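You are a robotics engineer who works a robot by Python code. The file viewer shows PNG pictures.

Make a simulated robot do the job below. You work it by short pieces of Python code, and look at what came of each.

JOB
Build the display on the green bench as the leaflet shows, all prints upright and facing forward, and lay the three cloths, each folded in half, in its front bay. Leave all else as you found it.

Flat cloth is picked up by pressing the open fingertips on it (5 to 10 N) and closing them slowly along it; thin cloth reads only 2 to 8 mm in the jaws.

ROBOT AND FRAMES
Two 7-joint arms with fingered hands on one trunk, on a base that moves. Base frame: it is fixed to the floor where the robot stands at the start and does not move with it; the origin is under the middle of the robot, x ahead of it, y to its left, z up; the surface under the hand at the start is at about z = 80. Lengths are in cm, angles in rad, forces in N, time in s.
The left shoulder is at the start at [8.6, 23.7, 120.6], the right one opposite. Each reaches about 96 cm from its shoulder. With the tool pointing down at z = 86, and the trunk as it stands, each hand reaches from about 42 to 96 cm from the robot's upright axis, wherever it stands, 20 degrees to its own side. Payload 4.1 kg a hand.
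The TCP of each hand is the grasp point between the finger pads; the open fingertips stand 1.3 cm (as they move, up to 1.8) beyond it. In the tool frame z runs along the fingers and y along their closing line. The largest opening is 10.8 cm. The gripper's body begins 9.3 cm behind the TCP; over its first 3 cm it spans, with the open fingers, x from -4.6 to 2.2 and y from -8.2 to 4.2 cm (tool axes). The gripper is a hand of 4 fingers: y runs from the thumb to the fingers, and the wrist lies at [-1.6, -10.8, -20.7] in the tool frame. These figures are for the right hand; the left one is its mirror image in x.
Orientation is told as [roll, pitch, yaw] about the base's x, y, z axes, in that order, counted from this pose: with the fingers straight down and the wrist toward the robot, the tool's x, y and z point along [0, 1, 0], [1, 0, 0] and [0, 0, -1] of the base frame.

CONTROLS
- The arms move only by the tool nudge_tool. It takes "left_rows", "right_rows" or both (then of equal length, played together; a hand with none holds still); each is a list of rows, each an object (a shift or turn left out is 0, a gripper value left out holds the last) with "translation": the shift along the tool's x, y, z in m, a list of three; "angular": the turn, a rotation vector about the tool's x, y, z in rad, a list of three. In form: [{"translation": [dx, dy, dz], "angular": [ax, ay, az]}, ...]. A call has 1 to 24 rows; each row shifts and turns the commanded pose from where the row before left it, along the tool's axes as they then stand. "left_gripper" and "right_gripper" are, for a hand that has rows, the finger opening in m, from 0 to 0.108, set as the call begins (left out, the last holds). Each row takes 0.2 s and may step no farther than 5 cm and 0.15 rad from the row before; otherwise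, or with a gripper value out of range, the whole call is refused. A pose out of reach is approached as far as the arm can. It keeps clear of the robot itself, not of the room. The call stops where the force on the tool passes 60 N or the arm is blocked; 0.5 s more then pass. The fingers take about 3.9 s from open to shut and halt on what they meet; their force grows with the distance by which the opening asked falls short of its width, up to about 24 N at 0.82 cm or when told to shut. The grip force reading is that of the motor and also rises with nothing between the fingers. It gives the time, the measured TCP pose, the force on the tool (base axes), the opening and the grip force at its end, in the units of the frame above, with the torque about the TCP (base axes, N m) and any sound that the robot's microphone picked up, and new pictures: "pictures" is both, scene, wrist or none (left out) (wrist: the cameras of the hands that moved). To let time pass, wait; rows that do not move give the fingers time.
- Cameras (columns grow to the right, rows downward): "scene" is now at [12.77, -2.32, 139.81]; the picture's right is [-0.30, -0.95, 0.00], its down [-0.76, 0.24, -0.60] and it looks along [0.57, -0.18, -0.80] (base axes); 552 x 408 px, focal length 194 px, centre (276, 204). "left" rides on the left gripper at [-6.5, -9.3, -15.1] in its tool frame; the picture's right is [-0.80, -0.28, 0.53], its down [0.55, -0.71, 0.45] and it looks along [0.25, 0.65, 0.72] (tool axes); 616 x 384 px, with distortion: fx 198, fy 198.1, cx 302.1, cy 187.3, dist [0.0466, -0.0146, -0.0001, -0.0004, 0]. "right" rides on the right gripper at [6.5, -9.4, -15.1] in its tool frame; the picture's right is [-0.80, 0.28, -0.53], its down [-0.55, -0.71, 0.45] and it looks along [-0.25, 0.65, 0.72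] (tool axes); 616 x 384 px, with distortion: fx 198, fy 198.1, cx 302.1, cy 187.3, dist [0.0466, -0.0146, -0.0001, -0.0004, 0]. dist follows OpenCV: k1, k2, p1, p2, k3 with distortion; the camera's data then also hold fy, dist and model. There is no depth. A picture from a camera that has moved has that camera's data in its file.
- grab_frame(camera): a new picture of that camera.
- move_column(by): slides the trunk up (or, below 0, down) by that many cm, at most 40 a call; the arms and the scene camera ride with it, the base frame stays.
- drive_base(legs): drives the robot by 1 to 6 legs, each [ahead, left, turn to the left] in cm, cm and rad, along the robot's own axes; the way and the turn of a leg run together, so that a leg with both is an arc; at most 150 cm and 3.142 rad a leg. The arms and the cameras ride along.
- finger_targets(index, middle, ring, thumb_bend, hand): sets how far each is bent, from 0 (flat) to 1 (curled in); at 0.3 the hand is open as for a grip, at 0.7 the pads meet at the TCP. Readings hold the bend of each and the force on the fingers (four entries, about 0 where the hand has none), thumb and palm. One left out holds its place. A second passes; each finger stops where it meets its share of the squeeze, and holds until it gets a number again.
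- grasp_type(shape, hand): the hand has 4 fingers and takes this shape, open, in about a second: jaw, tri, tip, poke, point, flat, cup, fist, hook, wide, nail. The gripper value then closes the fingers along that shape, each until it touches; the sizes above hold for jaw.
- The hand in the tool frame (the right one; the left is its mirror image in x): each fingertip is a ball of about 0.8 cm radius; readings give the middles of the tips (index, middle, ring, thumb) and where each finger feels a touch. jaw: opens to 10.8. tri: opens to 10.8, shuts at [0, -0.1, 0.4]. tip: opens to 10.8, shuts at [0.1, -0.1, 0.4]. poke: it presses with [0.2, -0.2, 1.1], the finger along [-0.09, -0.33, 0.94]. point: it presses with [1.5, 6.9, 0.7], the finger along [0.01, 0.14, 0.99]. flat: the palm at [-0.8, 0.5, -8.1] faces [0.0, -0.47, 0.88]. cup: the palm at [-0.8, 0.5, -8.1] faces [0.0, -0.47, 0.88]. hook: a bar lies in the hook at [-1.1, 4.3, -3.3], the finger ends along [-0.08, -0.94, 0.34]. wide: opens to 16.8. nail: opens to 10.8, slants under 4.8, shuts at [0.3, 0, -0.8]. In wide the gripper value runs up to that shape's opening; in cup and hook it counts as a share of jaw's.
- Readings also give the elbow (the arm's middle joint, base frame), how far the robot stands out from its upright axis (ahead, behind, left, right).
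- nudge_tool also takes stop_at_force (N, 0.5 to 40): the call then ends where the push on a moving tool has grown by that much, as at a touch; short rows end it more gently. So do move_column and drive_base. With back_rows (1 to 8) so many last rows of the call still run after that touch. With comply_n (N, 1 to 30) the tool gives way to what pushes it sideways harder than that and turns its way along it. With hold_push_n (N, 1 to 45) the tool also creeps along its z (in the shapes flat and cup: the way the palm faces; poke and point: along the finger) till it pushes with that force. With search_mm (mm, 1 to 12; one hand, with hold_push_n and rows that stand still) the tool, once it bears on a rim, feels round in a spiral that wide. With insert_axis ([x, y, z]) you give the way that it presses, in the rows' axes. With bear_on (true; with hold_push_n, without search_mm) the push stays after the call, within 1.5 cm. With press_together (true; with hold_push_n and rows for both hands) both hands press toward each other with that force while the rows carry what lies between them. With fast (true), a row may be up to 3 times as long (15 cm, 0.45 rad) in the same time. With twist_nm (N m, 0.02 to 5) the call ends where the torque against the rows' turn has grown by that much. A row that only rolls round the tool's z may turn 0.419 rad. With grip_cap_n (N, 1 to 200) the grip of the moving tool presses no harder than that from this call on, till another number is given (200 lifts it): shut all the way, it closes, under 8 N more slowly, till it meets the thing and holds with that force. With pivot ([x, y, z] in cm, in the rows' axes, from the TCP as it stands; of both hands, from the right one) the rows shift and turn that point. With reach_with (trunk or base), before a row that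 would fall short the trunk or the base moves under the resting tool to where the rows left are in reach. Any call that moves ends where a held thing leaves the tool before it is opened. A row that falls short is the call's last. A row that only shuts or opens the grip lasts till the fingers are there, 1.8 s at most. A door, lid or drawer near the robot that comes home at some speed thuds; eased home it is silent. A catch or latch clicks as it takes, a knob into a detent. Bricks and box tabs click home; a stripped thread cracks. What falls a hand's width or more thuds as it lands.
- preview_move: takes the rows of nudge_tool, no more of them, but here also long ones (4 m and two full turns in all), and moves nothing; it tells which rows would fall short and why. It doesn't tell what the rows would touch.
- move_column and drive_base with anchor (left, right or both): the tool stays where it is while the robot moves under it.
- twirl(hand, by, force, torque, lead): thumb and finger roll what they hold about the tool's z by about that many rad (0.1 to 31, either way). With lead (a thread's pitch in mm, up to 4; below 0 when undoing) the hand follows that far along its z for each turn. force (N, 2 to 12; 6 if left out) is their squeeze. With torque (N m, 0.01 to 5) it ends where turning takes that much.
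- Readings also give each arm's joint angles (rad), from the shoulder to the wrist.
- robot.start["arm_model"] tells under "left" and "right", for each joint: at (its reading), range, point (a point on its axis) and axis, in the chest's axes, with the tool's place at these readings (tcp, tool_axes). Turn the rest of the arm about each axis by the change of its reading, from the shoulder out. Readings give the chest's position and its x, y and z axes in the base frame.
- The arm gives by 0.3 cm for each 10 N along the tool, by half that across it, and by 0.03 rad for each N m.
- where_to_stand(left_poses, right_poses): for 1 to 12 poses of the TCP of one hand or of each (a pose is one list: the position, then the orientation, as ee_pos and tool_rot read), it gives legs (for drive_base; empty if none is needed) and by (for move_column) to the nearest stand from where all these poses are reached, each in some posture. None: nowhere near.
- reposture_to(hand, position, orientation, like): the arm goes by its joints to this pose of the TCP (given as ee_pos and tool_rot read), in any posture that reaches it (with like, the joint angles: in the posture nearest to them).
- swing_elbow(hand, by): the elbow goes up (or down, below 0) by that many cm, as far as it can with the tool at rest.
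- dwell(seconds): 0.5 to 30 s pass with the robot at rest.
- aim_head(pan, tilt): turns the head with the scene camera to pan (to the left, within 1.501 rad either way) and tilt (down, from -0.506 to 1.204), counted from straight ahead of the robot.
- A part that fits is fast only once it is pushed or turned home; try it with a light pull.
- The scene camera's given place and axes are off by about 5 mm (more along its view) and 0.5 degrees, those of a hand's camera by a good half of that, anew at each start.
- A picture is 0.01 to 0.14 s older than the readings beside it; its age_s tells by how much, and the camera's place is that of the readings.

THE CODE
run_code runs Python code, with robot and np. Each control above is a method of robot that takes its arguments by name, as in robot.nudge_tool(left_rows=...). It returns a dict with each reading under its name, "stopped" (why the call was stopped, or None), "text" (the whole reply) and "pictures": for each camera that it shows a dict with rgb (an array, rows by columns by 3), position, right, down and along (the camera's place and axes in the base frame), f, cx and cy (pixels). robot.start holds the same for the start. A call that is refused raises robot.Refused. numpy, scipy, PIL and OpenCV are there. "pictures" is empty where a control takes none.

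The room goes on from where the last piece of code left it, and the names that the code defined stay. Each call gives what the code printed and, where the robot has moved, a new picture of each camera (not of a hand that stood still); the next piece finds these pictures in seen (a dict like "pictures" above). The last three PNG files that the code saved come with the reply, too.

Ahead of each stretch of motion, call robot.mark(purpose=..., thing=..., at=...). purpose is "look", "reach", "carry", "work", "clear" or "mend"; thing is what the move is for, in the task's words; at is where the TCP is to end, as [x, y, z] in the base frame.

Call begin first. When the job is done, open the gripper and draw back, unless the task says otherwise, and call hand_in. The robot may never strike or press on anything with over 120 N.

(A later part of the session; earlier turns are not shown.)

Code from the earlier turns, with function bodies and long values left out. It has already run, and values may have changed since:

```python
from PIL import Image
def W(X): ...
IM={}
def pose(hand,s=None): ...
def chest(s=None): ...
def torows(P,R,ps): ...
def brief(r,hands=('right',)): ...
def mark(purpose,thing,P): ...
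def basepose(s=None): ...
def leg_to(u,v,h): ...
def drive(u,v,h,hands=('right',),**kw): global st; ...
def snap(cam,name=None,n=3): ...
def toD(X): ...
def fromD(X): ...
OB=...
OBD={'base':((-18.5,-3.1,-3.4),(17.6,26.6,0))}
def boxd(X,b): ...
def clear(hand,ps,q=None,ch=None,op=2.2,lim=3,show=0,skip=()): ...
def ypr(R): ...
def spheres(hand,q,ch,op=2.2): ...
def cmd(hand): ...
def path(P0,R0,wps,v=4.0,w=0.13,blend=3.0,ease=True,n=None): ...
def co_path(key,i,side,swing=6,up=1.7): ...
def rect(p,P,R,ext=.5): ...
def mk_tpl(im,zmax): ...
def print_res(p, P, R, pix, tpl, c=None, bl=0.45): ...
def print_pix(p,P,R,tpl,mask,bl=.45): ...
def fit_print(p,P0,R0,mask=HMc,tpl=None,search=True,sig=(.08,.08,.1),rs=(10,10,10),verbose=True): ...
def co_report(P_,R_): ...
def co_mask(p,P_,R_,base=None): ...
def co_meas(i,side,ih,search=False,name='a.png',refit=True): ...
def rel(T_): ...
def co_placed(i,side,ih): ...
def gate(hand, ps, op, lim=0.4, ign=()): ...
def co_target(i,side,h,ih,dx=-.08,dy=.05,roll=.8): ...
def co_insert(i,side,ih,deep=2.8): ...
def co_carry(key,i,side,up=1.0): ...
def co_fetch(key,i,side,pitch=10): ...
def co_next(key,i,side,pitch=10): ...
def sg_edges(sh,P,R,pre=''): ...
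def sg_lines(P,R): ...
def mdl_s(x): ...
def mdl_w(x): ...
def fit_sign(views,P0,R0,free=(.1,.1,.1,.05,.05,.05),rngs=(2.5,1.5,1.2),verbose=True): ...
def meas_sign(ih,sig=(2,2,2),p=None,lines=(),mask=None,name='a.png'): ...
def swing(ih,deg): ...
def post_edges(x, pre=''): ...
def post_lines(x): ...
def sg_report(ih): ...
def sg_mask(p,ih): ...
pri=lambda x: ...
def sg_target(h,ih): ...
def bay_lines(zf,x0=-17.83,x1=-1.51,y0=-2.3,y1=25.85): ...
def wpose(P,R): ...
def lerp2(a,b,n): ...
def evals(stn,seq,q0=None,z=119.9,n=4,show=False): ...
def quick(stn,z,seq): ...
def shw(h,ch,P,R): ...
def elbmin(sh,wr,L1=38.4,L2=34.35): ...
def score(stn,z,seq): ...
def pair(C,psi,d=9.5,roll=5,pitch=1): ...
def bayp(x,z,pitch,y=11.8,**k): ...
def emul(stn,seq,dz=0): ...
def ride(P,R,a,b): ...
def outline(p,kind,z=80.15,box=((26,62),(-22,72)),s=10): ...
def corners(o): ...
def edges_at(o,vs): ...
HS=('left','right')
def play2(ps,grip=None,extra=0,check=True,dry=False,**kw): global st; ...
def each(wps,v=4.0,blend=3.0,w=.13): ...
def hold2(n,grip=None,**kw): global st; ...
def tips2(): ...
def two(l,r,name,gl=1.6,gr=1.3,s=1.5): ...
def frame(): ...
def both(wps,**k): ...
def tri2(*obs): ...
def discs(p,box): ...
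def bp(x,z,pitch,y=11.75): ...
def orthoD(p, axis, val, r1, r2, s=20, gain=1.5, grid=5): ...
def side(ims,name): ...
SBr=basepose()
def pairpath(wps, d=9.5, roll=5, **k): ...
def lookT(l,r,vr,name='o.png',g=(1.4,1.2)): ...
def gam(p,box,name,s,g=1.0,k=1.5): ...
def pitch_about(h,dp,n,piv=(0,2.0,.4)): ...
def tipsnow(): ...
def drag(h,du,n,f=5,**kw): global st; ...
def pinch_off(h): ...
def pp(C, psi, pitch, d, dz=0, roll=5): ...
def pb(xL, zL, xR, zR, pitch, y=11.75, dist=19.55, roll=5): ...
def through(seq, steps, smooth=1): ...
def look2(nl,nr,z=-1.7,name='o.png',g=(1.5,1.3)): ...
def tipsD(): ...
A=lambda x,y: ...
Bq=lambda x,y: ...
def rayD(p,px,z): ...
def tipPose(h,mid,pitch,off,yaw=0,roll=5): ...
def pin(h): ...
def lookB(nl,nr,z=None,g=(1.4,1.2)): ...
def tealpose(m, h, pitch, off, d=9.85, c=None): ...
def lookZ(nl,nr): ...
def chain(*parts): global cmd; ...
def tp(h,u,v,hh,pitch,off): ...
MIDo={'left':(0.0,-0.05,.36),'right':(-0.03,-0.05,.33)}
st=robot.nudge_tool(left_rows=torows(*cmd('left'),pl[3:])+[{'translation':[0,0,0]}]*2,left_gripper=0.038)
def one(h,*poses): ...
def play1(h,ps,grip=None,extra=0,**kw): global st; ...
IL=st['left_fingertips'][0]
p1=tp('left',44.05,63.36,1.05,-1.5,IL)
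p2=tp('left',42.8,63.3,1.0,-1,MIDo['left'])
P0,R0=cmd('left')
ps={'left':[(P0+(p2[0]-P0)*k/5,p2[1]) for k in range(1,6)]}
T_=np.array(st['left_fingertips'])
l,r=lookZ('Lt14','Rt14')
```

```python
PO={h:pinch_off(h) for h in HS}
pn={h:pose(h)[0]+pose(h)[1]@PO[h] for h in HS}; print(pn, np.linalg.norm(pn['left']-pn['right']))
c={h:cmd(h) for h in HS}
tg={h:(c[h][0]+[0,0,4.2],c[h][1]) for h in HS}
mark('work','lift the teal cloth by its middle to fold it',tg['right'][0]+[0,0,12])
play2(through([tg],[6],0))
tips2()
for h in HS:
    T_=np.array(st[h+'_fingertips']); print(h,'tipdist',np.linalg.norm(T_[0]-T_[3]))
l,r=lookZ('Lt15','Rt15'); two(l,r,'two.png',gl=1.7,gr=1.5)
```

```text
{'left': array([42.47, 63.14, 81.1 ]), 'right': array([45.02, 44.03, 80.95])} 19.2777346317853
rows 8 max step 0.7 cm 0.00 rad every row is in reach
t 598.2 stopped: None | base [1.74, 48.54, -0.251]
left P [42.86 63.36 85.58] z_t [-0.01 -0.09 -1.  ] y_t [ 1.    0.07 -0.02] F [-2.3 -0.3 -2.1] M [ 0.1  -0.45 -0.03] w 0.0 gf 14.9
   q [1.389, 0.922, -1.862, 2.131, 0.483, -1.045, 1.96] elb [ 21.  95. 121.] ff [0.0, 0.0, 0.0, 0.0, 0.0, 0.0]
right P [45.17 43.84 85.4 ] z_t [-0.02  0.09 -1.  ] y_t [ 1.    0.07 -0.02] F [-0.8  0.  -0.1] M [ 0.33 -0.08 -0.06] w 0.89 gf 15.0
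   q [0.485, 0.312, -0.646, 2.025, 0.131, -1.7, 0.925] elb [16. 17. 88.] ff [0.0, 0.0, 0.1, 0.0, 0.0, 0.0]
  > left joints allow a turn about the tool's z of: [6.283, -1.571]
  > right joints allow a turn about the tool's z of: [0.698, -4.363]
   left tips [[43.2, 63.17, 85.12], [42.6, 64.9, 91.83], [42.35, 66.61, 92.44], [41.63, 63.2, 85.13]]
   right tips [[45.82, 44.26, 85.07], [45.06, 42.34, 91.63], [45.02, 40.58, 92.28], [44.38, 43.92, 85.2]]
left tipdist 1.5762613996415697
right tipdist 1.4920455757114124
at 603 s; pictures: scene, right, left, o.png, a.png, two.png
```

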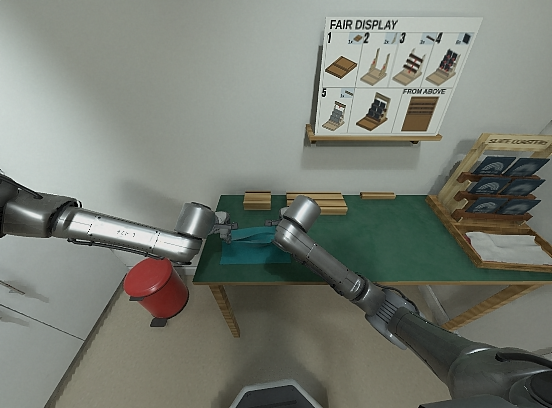

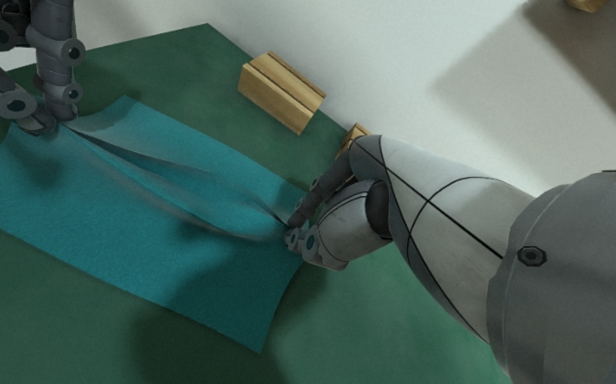

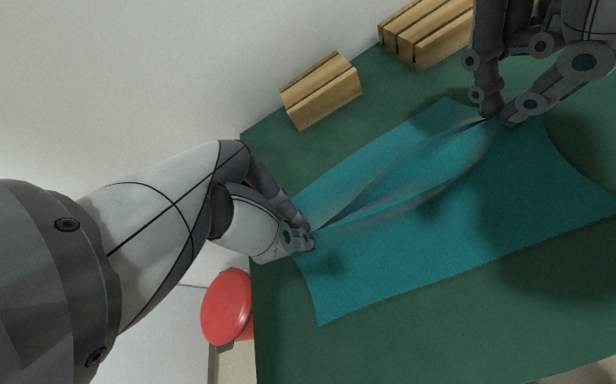

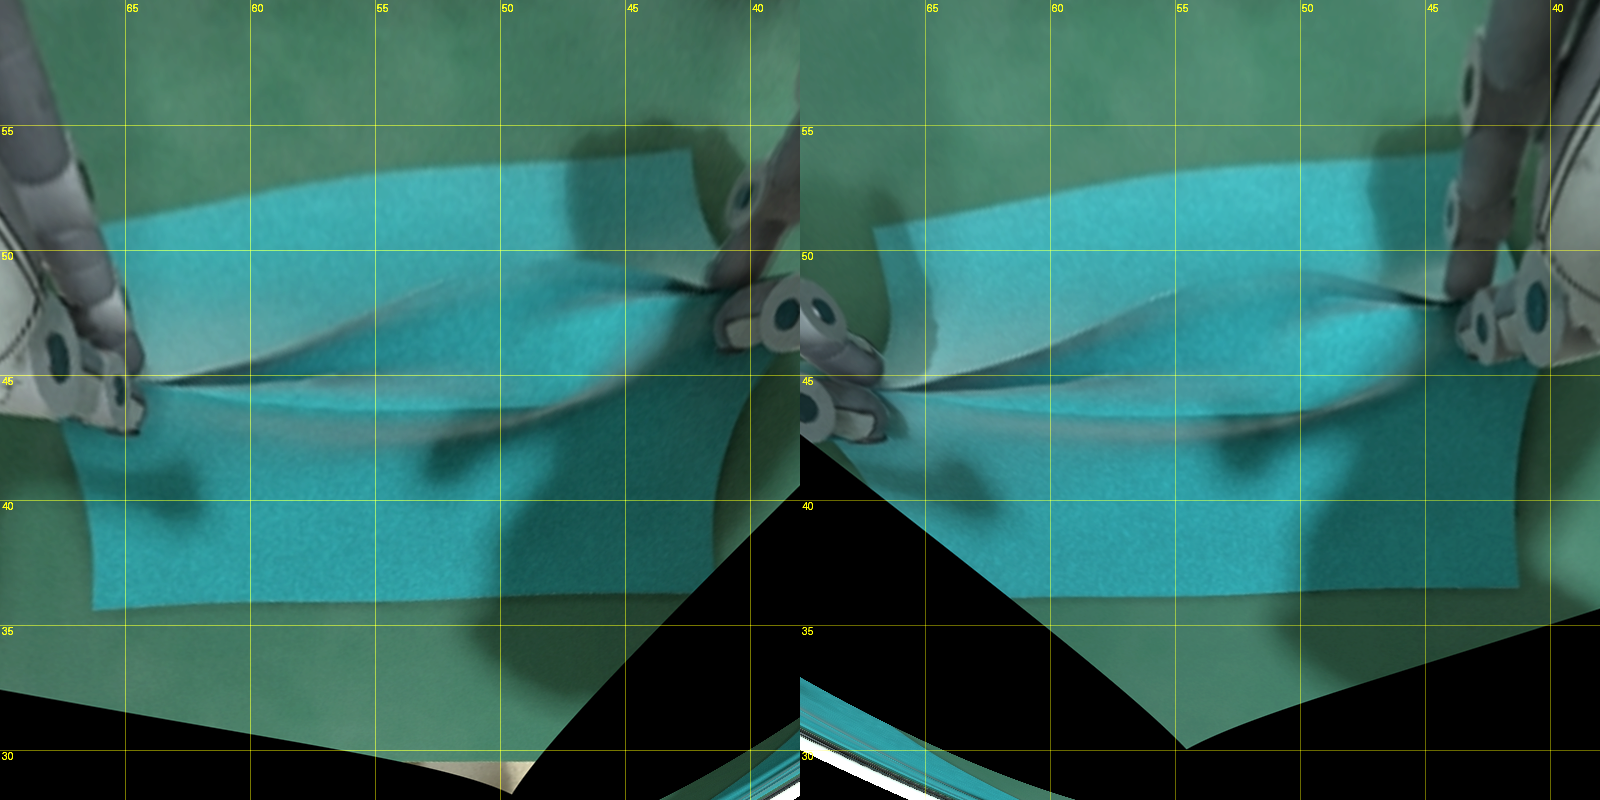

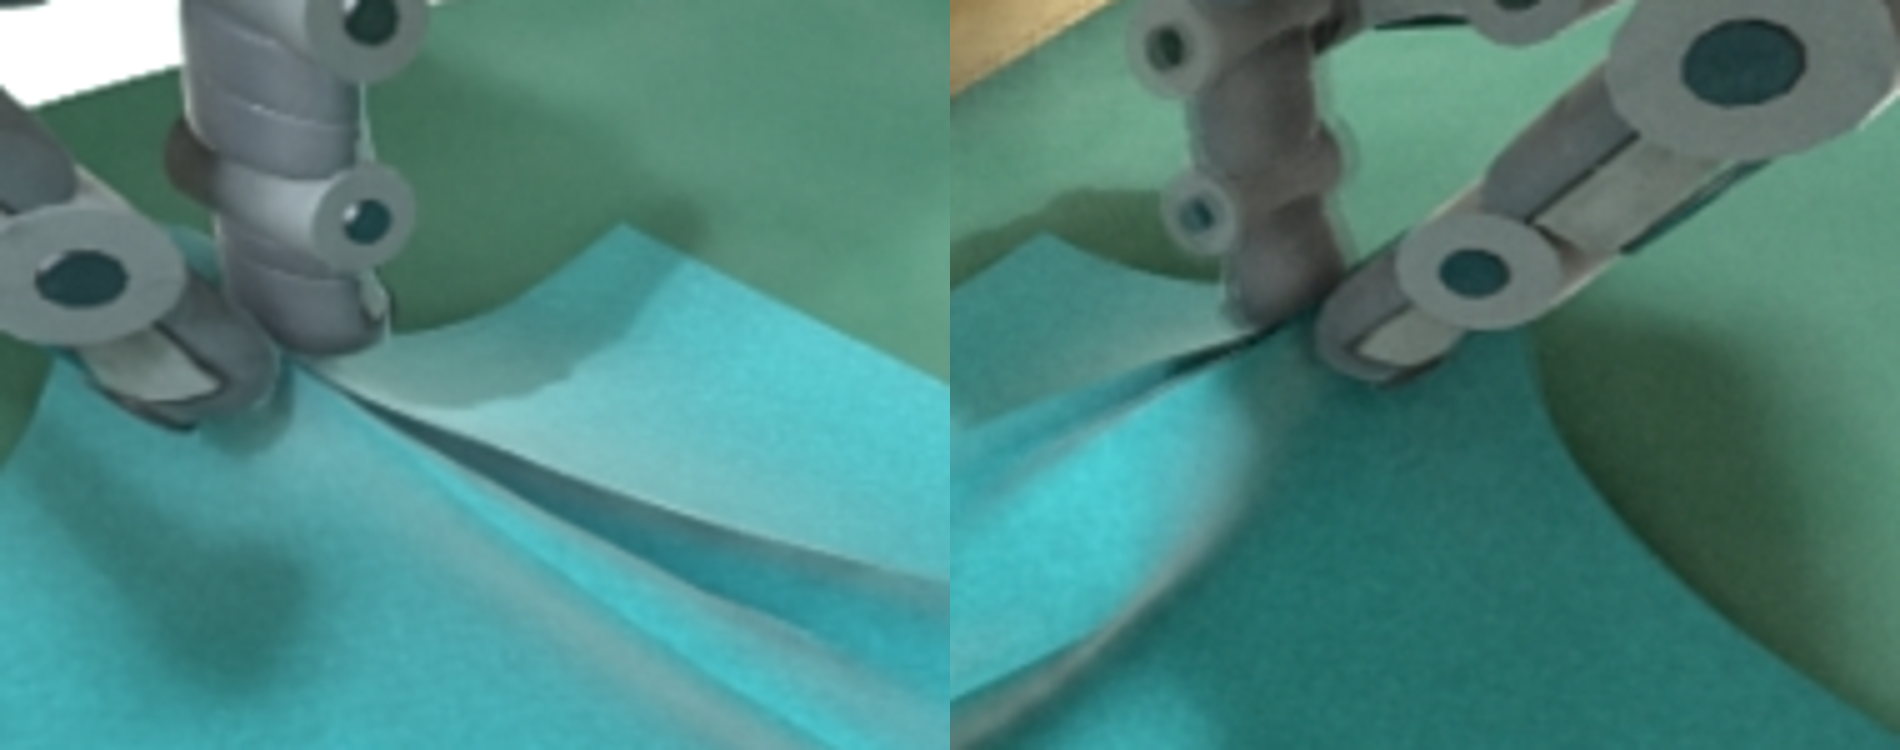

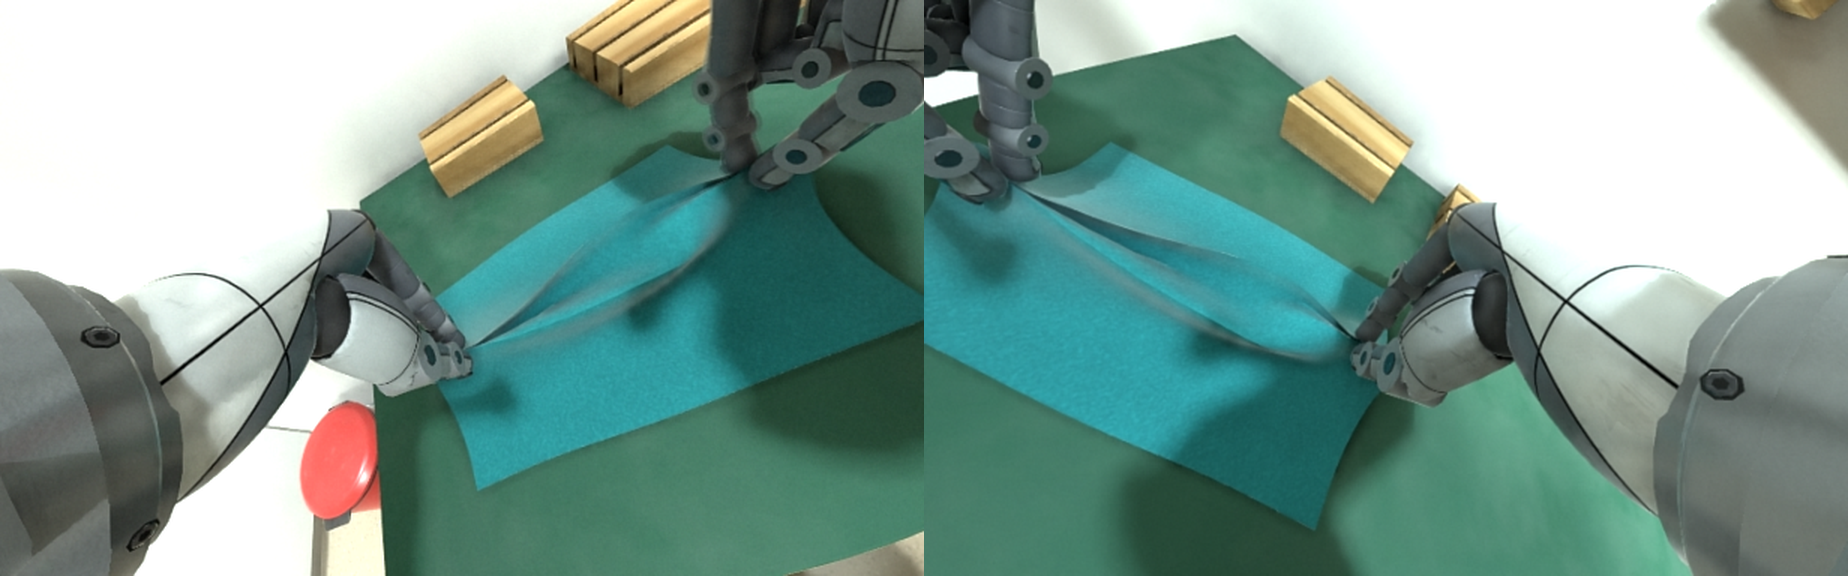

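```python
PO={h:pinch_off(h) for h in HS}
pn={h:pose(h)[0]+pose(h)[1]@PO[h] for h in HS}
C=(pn['left']+pn['right'])/2; print(C,PO)
tg=pp([C[0],C[1],97],7,1,9.72)
play2(through([tg],[10],0))
tips2()
for h in HS:
    T_=np.array(st[h+'_fingertips']); print(h,'tipdist',np.linalg.norm(T_[0]-T_[3]))
l=snap('left','Lt16'); r=snap('right','Rt16'); two(l,r,'two.png',gl=1.7,gr=1.5)
```

```text
[43.76 53.64 85.13] {'left': array([-0.1 , -0.44,  0.47]), 'right': array([ 0.23, -0.05,  0.28])}
rows 12 max step 1.2 cm 0.01 rad every row is in reach
t 614.2 stopped: None | base [1.74, 48.54, -0.251]
left P [42.95 63.51 97.54] z_t [ 0.03 -0.09 -1.  ] y_t [0.99 0.12 0.02] F [-2.3  0.5 -0.1] M [-0.11 -0.28 -0.06] w 0.0 gf 15.7
   q [1.616, 1.028, -1.799, 2.283, 0.721, -1.136, 1.937] elb [ 19.  96. 129.] ff [0.1, 0.0, 0.1, 0.1, 0.1, 0.0]
right P [45.07 43.75 97.22] z_t [ 0.    0.09 -1.  ] y_t [0.99 0.12 0.01] F [-1.3  1.  -0.3] M [ 0.03 -0.06 -0.06] w 0.59 gf 15.3
   q [0.668, 0.307, -0.531, 2.166, 0.276, -1.96, 0.89] elb [22. 19. 93.] ff [0.1, 0.0, 0.0, 0.0, 0.0, 0.0]
  > left joints allow a turn about the tool's z of: [1.222, -1.396]
  > right joints allow a turn about the tool's z of: [0.175, -4.363]
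   left tips [[43.37, 63.33, 97.16], [42.39, 64.99, 103.78], [42.03, 66.68, 104.39], [41.75, 63.3, 97.04]]
   right tips [[45.63, 44.34, 97.09], [44.86, 42.23, 103.44], [44.89, 40.47, 104.1], [44.17, 43.72, 97.06]]
left tipdist 1.6303987242389515
right tipdist 1.5799367075930606
at 617 s; pictures: scene, right, left, two.png
```

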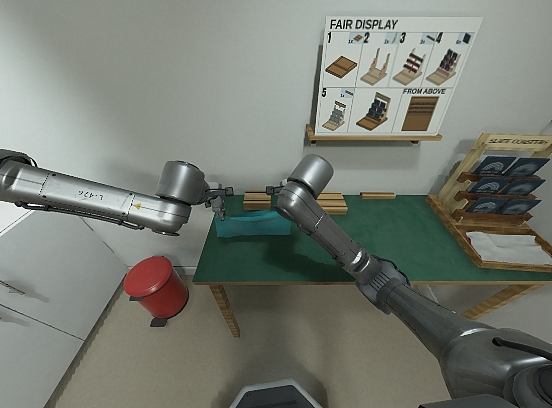

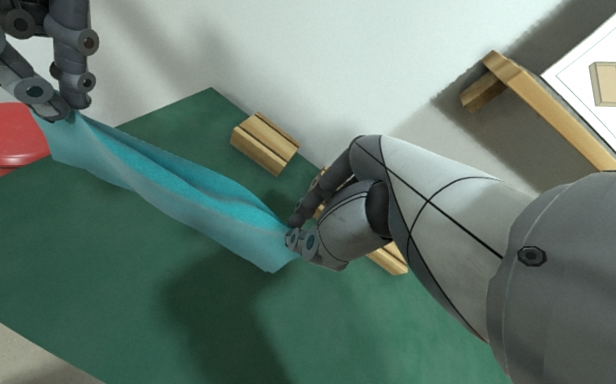

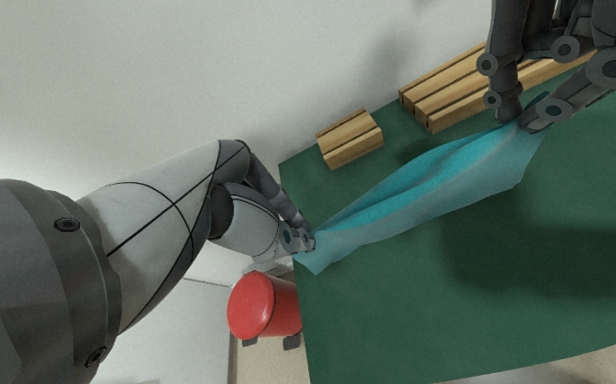

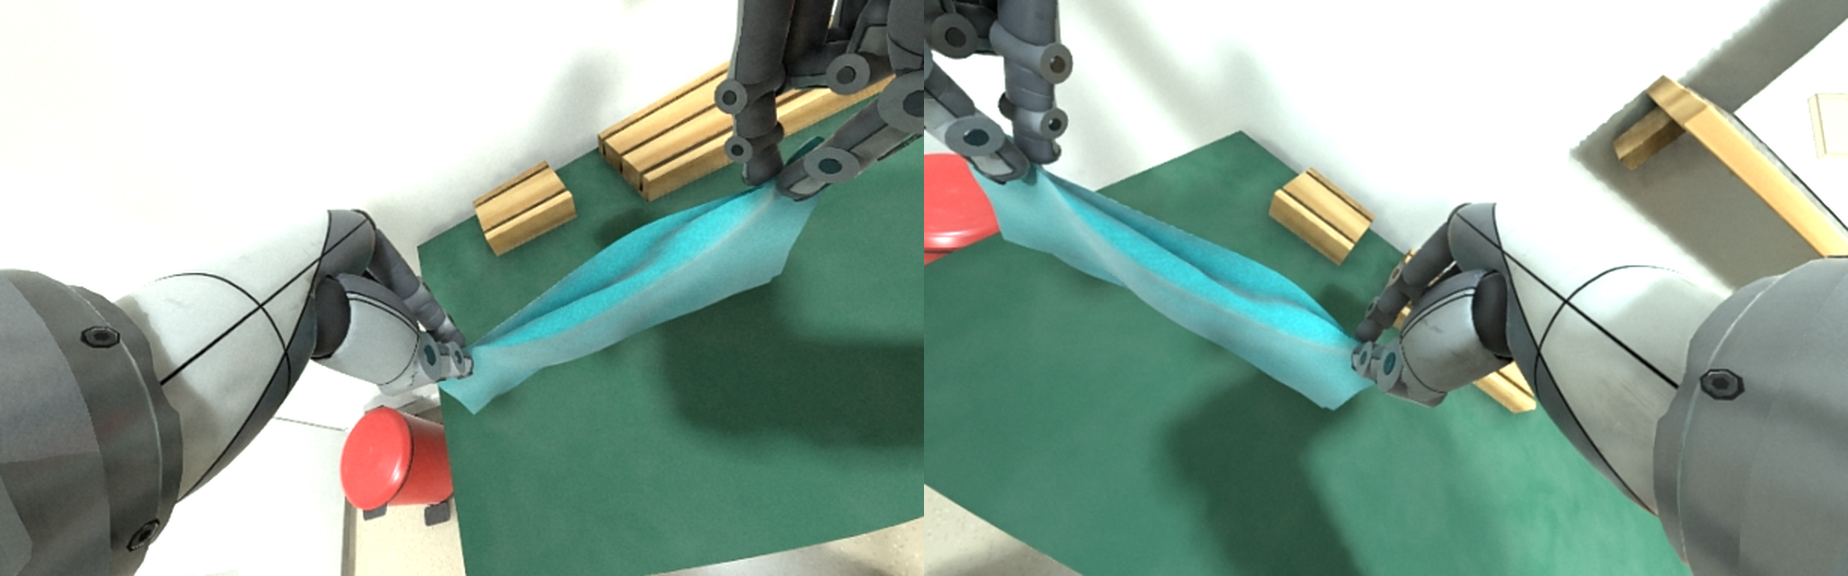

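```python
l,r=IM['Lt16'],IM['Rt16']
def zoom(p,b,k,s=8): return Image.fromarray(np.clip(255*(p['rgb'][b[1]:b[3],b[0]:b[2]]/255*k)**.85,0,255).astype(np.uint8)).resize(((b[2]-b[0])*s,(b[3]-b[1])*s),Image.BICUBIC)
side([zoom(l,(280,220,360,300),1.9),zoom(r,(20,100,100,180),1.6)],'a.png')
side([zoom(l,(480,120,560,200),1.9),zoom(r,(235,215,315,295),1.6)],'b.png')
print(tri2((l,(317,275)),(r,(54,160))), tri2((l,(514,188)),(r,(271,272))))
print(SBr, basepose())
```

```text
(array([41.37, 66.6 , 88.03]), [0.09, 0.09]) (array([45.03, 41.22, 83.74]), [0.26, 0.26])
(np.float64(-14.692774319557989), np.float64(14.828000726078582), np.float64(-0.4174326910567454)) (np.float64(-15.235748843636358), np.float64(46.40968193346707), np.float64(0.10927970536802514))
at 617 s; pictures: a.png, b.png
```

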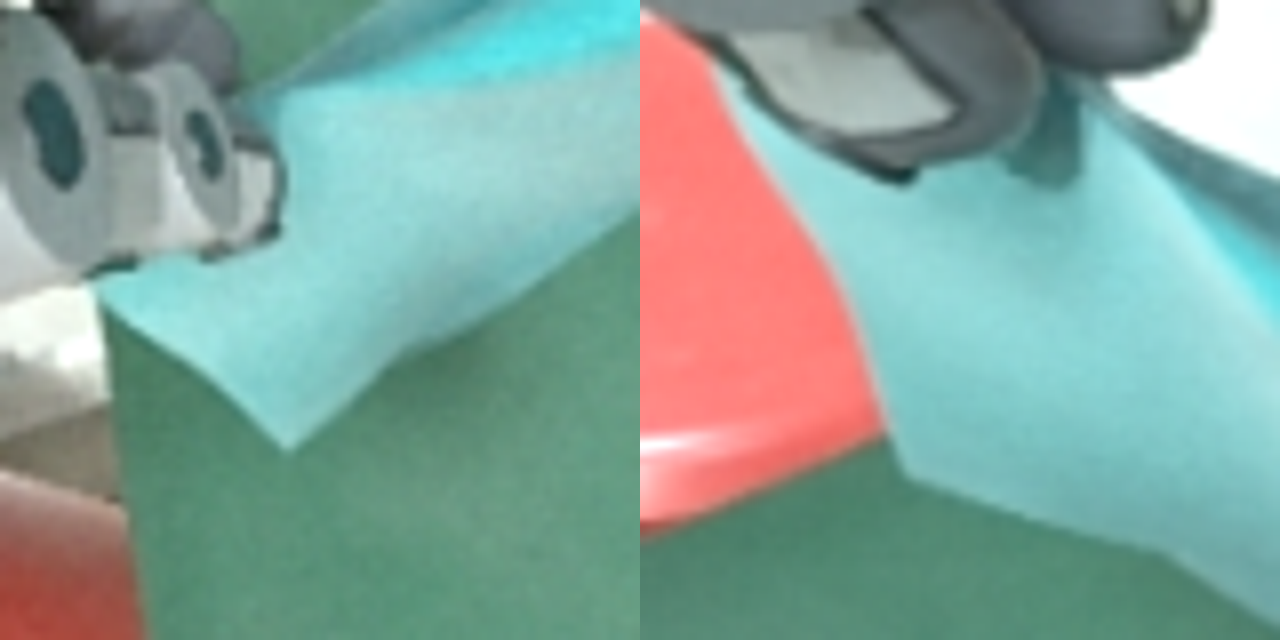

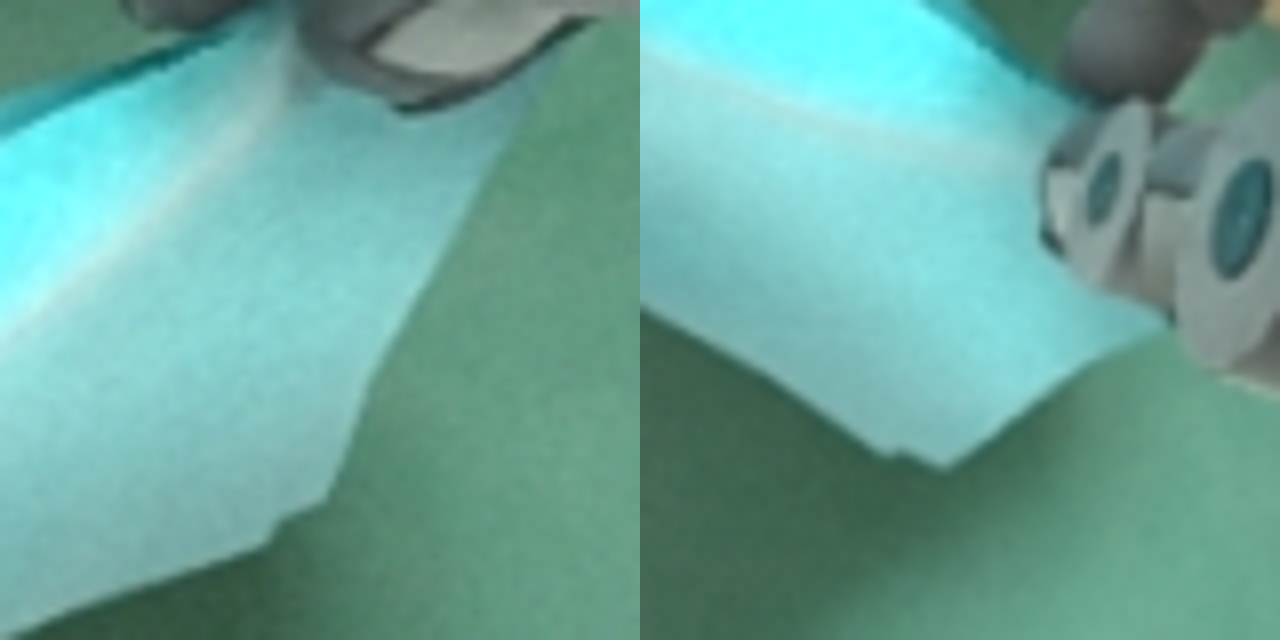

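```python
print('nearL',tri2((l,(316,276.6)),(r,(53.75,159))))
for a in [(513.1,187.9),(521,182.5)]:
    for b in [(266.25,272.25),(273.1,273.75)]: print(a,b,tri2((l,a),(r,b)))
bp=basepose()
for h in HS:
    P,R=ride(*cmd(h),bp,SBr); print(h,P.round(1),ypr(R),toD(P).round(1))
print(OBD)
s=snap('scene'); Image.fromarray(s['rgb'][180:270,190:330].astype(np.uint8)).resize((1400,900),Image.BICUBIC).point(lambda x:min(255,x*1.8)).save('a.png')
```

```text
nearL (array([41.42, 66.92, 87.71]), [0.18, 0.18])
(513.1, 187.9) (266.25, 272.25) (array([44.29, 42.15, 85.34]), [0.09, 0.09])
(513.1, 187.9) (273.1, 273.75) (array([45.62, 40.44, 82.15]), [0.2, 0.2])
(521, 182.5) (266.25, 272.25) (array([43.45, 42.72, 88.04]), [0.03, 0.03])
(521, 182.5) (273.1, 273.75) (array([44.55, 41.25, 85.45]), [0.12, 0.12])
left [44.2  0.3 97.5] [-23.2   1.   -5. ] [-10.8  50.3  14.1]
right [ 36.1 -17.8  97.2] [-23.2   1.    5. ] [-17.5  31.5  13.8]
{'sRa': ((0, -0.3, 0), (16.2, 0.3, 2.8)), 'sRb': ((3, -0.3, 0), (16.2, 0.3, 8.8)), 'sRc': ((7.2, -0.3, 0), (16.2, 0.3, 14.7)), 'sRd': ((11.5, -0.3, 0), (16.2, 0.3, 27.9)), 'sLa': ((0, 23.3, 0), (16.2, 23.900000000000002, 2.8)), 'sLb': ((3, 23.3, 0), (16.2, 23.900000000000002, 8.8)), 'sLc': ((7.2, 23.3, 0), (16.2, 23.900000000000002, 14.7)), 'sLd': ((11.5, 23.3, 0), (16.2, 23.900000000000002, 27.9)), 'rail1': ((0.7, -1.8, 0.9), (3.0, 25.4, 4.65)), 'rail2': ((4.9, -1.8, 6.9), (7.2, 25.4, 10.65)), 'rail3': ((9.1, -1.8, 12.9), (11.5, 25.4, 16.65)), 'c0R': ((np.float64(1.4), np.float64(1.1500000000000004), np.float64(2.22)), (np.float64(2.4), np.float64(11.35), np.float64(12.32))), 'c0L': ((np.float64(1.4), np.float64(12.35), np.float64(2.22)), (np.float64(2.4), np.float64(22.549999999999997), np.float64(12.32))), 'c1R': ((np.float64(5.6), np.float64(1.1500000000000004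), np.float64(8.2)), (np.float64(6.6), np.float64(11.35), np.float64(18.3))), 'c1L': ((np.float64(5.6), np.float64(12.35), np.float64(8.2)), (np.float64(6.6), np.float64(22.549999999999997), np.float64(18.3))), 'c2R': ((np.float64(9.8), np.float64(1.1500000000000004), np.float64(14.15)), (np.float64(10.8), np.float64(11.35), np.float64(24.25))), 'c2L': ((np.float64(9.8), np.float64(12.35), np.float64(14.15)), (np.float64(10.8), np.float64(22.549999999999997), np.float64(24.25))), 'sign': ((13.7, -1.7, 24.9), (14.4, 25.4, 31)), 'floor': ((-18.5, -3.1, -3.4), (17.6, 26.6, -2.3)), 'front': ((-18.5, -3.1, -3.4), (-17.8, 26.6, 0)), 'wR': ((-18.5, -3.1, -3.4), (17.6, -2.3, 0)), 'wL': ((-18.5, 25.85, -3.4), (17.6, 26.6, 0)), 'back': ((-1.5, -3.1, -3.4), (17.6, 26.6, 0))}
at 624 s; pictures: scene, a.png
```

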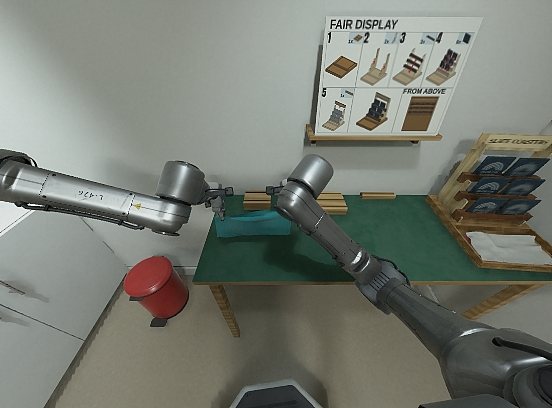

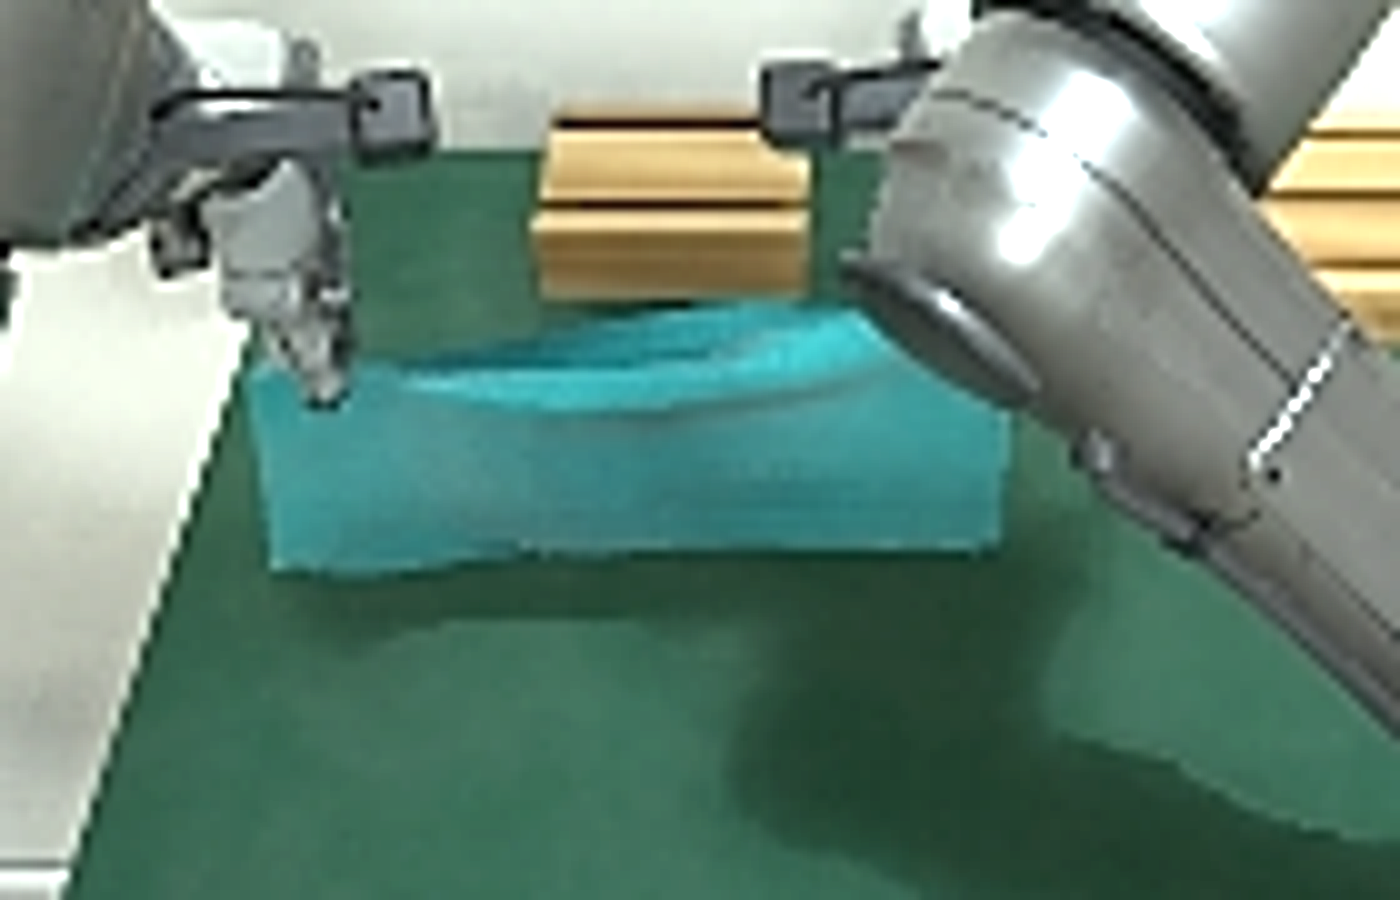

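```python
print(OB)
bp=basepose()
for h in HS:
    q=np.array(st[h+'_joint angles']); sp=spheres(h,q,chest(),2.2); best={}
    for t in np.linspace(0,1,11):
        b=np.array(bp)+(np.array(SBr)-bp)*t
        for nm,X,r_ in sp:
            X2=ride(X,np.eye(3),bp,b)[0]; XD=toD(X2)
            for k,bx,Y in [(k,b_,X2) for k,b_ in OB.items()]+[(k,b_,XD) for k,b_ in OBD.items()]:
                d=boxd(Y,bx)-r_
                if d<best.get((nm,k),(8,))[0]: best[(nm,k)]=(round(float(d),1),round(t,1))
    print(h,sorted(best.items(),key=lambda a:a[1])[:8])
print(leg_to(*SBr))
```

```text
{'table': ((29.5, -57.6, 76), (74.6, 74, 80)), 'wall': ((76.6, -200, 0), (99, 200, 250)), 'rwall': ((-200, -99, 0), (99, -60, 250)), 'shelf': ((64, -11, 112.3), (77, 35.5, 116)), 'leaflet': ((64.5, -9, 114), (77, 34, 125)), 'leaflet2': ((68, -9, 125), (77, 34, 150)), 'brk1': ((69.5, -8, 107.5), (77, -4, 112)), 'brk2': ((69.5, 28.5, 107.5), (77, 32.5, 112)), 'siderack': ((63.35, 48.9, 80), (72.2, 61.2, 84.35)), 'crack': ((60.5, 15.4, 80), (73, 41.7, 83.45)), 'holder': ((71.35, -10.9, 80), (74.3, 5, 82.5))}
left []
right [(('elbow', 'table'), (7.2, np.float64(0.0)))]
[5.446042134550029, -31.486935968729433, -0.5267123964247705]
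at 624 s; pictures: none, as the robot has not moved
```

```python
mark('carry','teal cloth to the front bay',fromD([-6.1,2,2]))
drive(*SBr,hands=HS); tips2()
PO={h:pinch_off(h) for h in HS}
for h in HS:
    T_=np.array(st[h+'_fingertips']); print(h,'tipdist',np.linalg.norm(T_[0]-T_[3]).round(2),'pin',pin(h).round(2),ypr(cmd(h)[1]))
DIST=19.45; YC=11.65
seq=[pb(-18.5,14.6,-18.5,14.6,3,y=27,dist=DIST), pb(-22.8,14.2,-22.8,13.9,3,y=YC+1.5,dist=DIST), pb(-22.8,9.0,-22.8,9.4,3,y=YC,dist=DIST)]
ps=through(seq,[7,7,4])
for h in HS: clear(h,ps[h],op=0.5,lim=5)
play2(ps,dry=True)
l=snap('left','Lt17'); r=snap('right','Rt17'); two(l,r,'two.png',gl=1.7,gr=1.5)
```

```text
t 627.4 stopped: None | base [-8.28, 19.03, -0.769]
left P [44.33  0.56 97.53] z_t [-0.02 -0.09 -1.  ] y_t [ 0.92 -0.39  0.02] F [ 0.6  0.6 -0.6] M [-0.03 -0.03 -0.2 ] w 0.0 gf 14.8
   q [1.616, 1.026, -1.799, 2.281, 0.721, -1.136, 1.937] elb [ 40.  40. 129.] ff [0.1, 0.0, 0.0, 0.1, 0.1, 0.0]
right P [ 36.3  -17.64  97.21] z_t [ 0.04  0.07 -1.  ] y_t [ 0.92 -0.39  0.01] F [-0.2  0.9 -1. ] M [ 0.05 -0.23  0.01] w 0.55 gf 14.9
   q [0.667, 0.307, -0.531, 2.166, 0.276, -1.96, 0.89] elb [  4. -27.  93.] ff [0.0, 0.0, 0.0, 0.0, 0.0, 0.0]
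stance [-14.62  14.77  -0.41]
   left tips [[44.6, 0.18, 97.15], [44.58, 2.11, 103.77], [45.11, 3.76, 104.38], [43.18, 0.97, 97.03]]
   right tips [[37.07, -17.4, 97.08], [35.36, -18.84, 103.43], [34.51, -20.38, 104.09], [35.51, -17.21, 97.05]]
left tipdist 1.63 pin [-11.15  50.46  13.73] [-23.2   0.9  -5.1]
right tipdist 1.58 pin [-17.35  32.04  13.71] [-22.8   0.8   4.9]
rows 20 ikerr 0.0 []
rows 20 ikerr 0.0 [(('wrist', 'rwall'), (4.9, 19))]
rows 20 max step 2.2 cm 0.05 rad every row is in reach
at 628 s; pictures: scene, right, left, two.png
```

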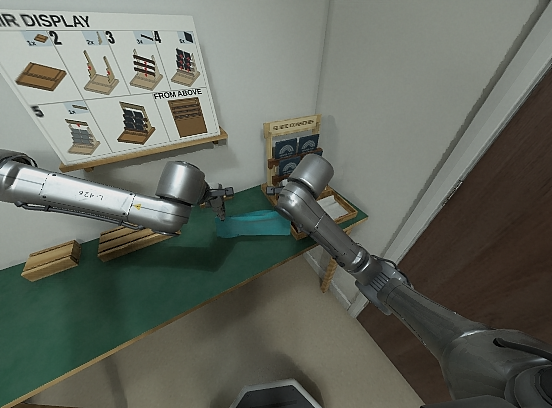

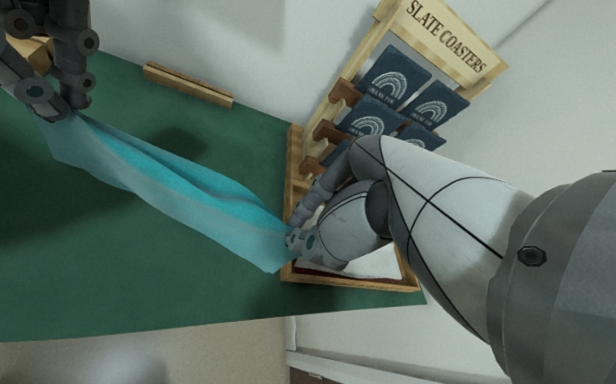

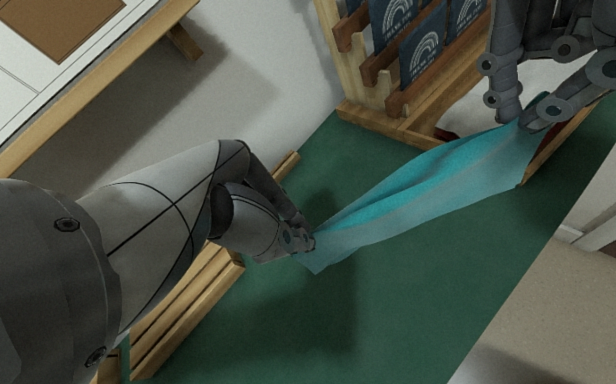

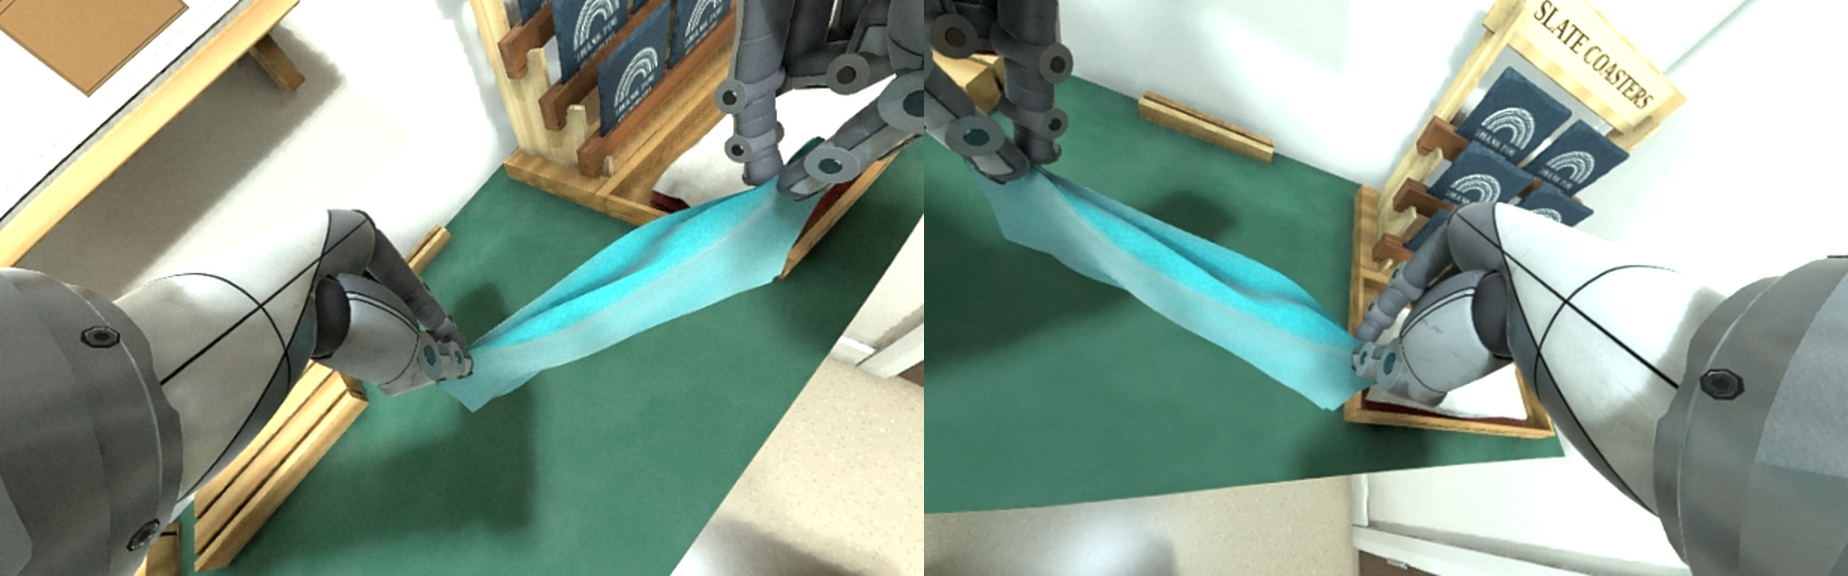

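```python
seq=[pb(-17.5,14.2,-19.5,14.2,3,y=27,dist=DIST), pb(-22.8,13.2,-22.8,13.6,3,y=YC+1.5,dist=DIST), pb(-22.8,8.4,-22.8,9.8,3,y=YC,dist=DIST)]
ps=through(seq,[7,7,4])
for h in HS: clear(h,ps[h],op=0.5,lim=4)
play2(ps)
for h in HS:
    T_=np.array(st[h+'_fingertips']); print(h,'tipdist',np.linalg.norm(T_[0]-T_[3]).round(2),'pin',pin(h).round(2))
l=snap('left','Lt18'); r=snap('right','Rt18'); two(l,r,'two.png',gl=1.7,gr=1.5)
```

```text
rows 20 ikerr 0.0 []
rows 20 ikerr 0.0 []
rows 20 max step 2.1 cm 0.04 rad every row is in reach
t 633.5 stopped: None | base [-8.27, 19.04, -0.769]
left P [ 30.5  -27.46  92.26] z_t [ 0.04 -0.09 -0.99] y_t [ 0.99 -0.08  0.05] F [0.7 0.7 0. ] M [-0.12 -0.   -0.05] w 0.0 gf 14.7
   q [1.71, 0.101, -1.7, 1.637, 1.009, -1.511, 2.365] elb [ 32.   7. 123.] ff [0.0, 0.0, 0.0, 0.0, 0.1, 0.1]
right P [ 28.69 -47.19  93.33] z_t [ 0.06  0.09 -0.99] y_t [ 0.99 -0.08  0.05] F [-0.4  2.1  1.5] M [-0.16  0.04 -0.13] w 0.55 gf 14.9
   q [0.421, 0.73, 0.03, 1.895, 0.922, -1.513, 0.089] elb [-11. -39.  96.] ff [0.1, 0.1, 0.0, 0.0, 0.0, 0.0]
  > left joints allow a turn about the tool's z of: [2.967, -0.873]
  > right joints allow a turn about the tool's z of: [0.524, -3.142]
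left tipdist 1.53 pin [-22.8   21.29   8.45]
right tipdist 1.58 pin [-22.77   1.96   9.82]
at 635 s; pictures: scene, right, left, two.png
```

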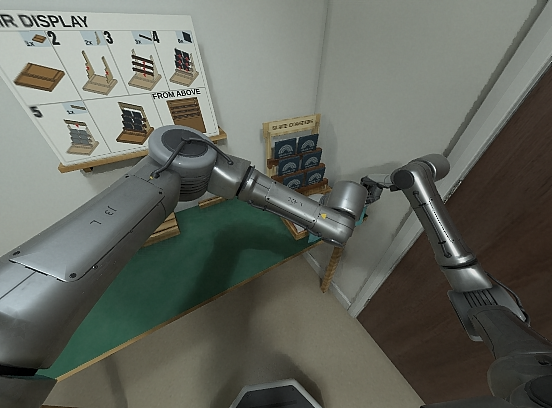

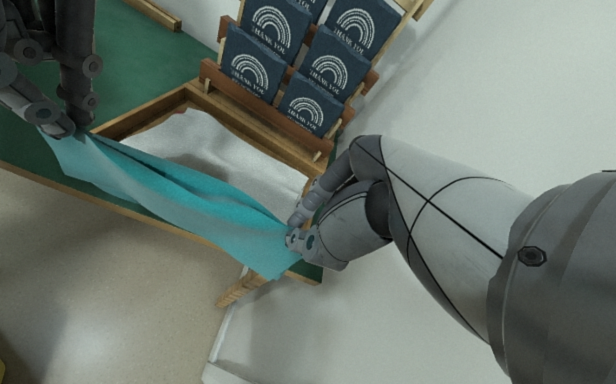

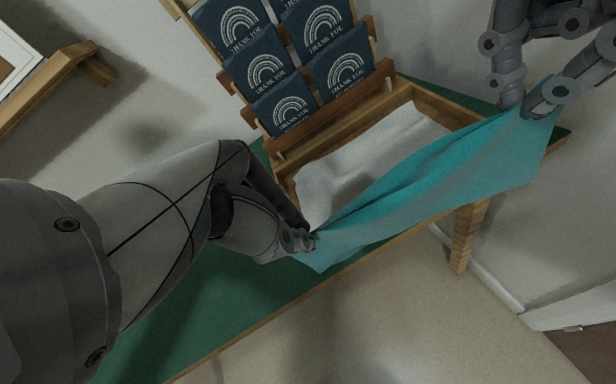

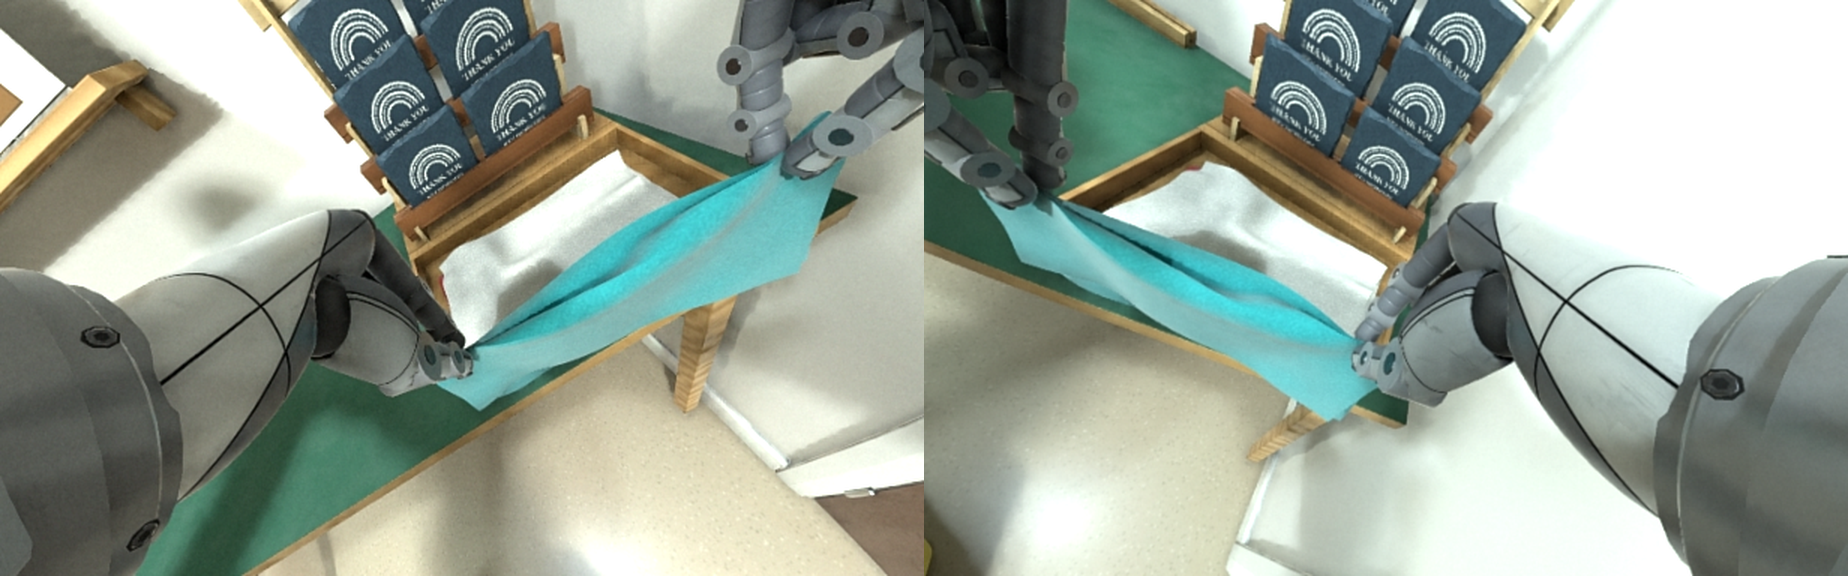

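```python
seq=[pb(-16.2,7.3,-16,8.4,5,y=YC,dist=DIST), pb(-11.2,4.1,-10.9,4.6,8,y=YC,dist=DIST), pb(-7.5,2.4,-7.3,2.4,10,y=YC,dist=DIST)]
ps=through(seq,[5,5,4])
for h in HS: clear(h,ps[h],op=0.5,lim=2.5)
play2(ps)
for h in HS:
    T_=np.array(st[h+'_fingertips']); print(h,'tipdist',np.linalg.norm(T_[0]-T_[3]).round(2),'pin',pin(h).round(2))
l,r=look2('Lt19','Rt19',z=-0.4,g=(1.7,1.5))
```

```text
rows 16 ikerr 0.0 [(('tip', 'wL'), (2.4, 15))]
rows 16 ikerr 0.0 [(('tip', 'wR'), (1.9, 15))]
rows 16 max step 1.4 cm 0.01 rad every row is in reach
t 638.7 stopped: None | base [-8.27, 19.04, -0.769]
left P [ 45.63 -28.6   86.28] z_t [ 0.16 -0.1  -0.98] y_t [ 0.98 -0.07  0.17] F [-1.8 -1.4  1.1] M [ 0.17 -0.03  0.17] w 0.0 gf 14.2
   q [1.585, 0.08, -1.861, 1.237, 0.852, -1.258, 2.187] elb [ 32.   8. 118.] ff [0.0, 0.0, 0.0, 0.0, 0.1, 0.0]
right P [ 44.08 -48.44  85.96] z_t [ 0.17  0.07 -0.98] y_t [ 0.98 -0.07  0.17] F [-0.9  1.   1.4] M [ 0.02 -0.08 -0.09] w 0.55 gf 14.5
   q [0.651, 0.545, -0.131, 1.361, 0.805, -1.14, -0.124] elb [ -0. -36.  96.] ff [0.0, 0.0, 0.0, 0.0, 0.1, 0.0]
  > left joints allow a turn about the tool's z of: [2.094, -0.524]
  > right joints allow a turn about the tool's z of: [0.524, -0.873]
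left tipdist 1.53 pin [-7.57 21.32  2.42]
right tipdist 1.58 pin [-7.32  1.89  2.44]
at 641 s; pictures: scene, right, left, o.png, two.png
```

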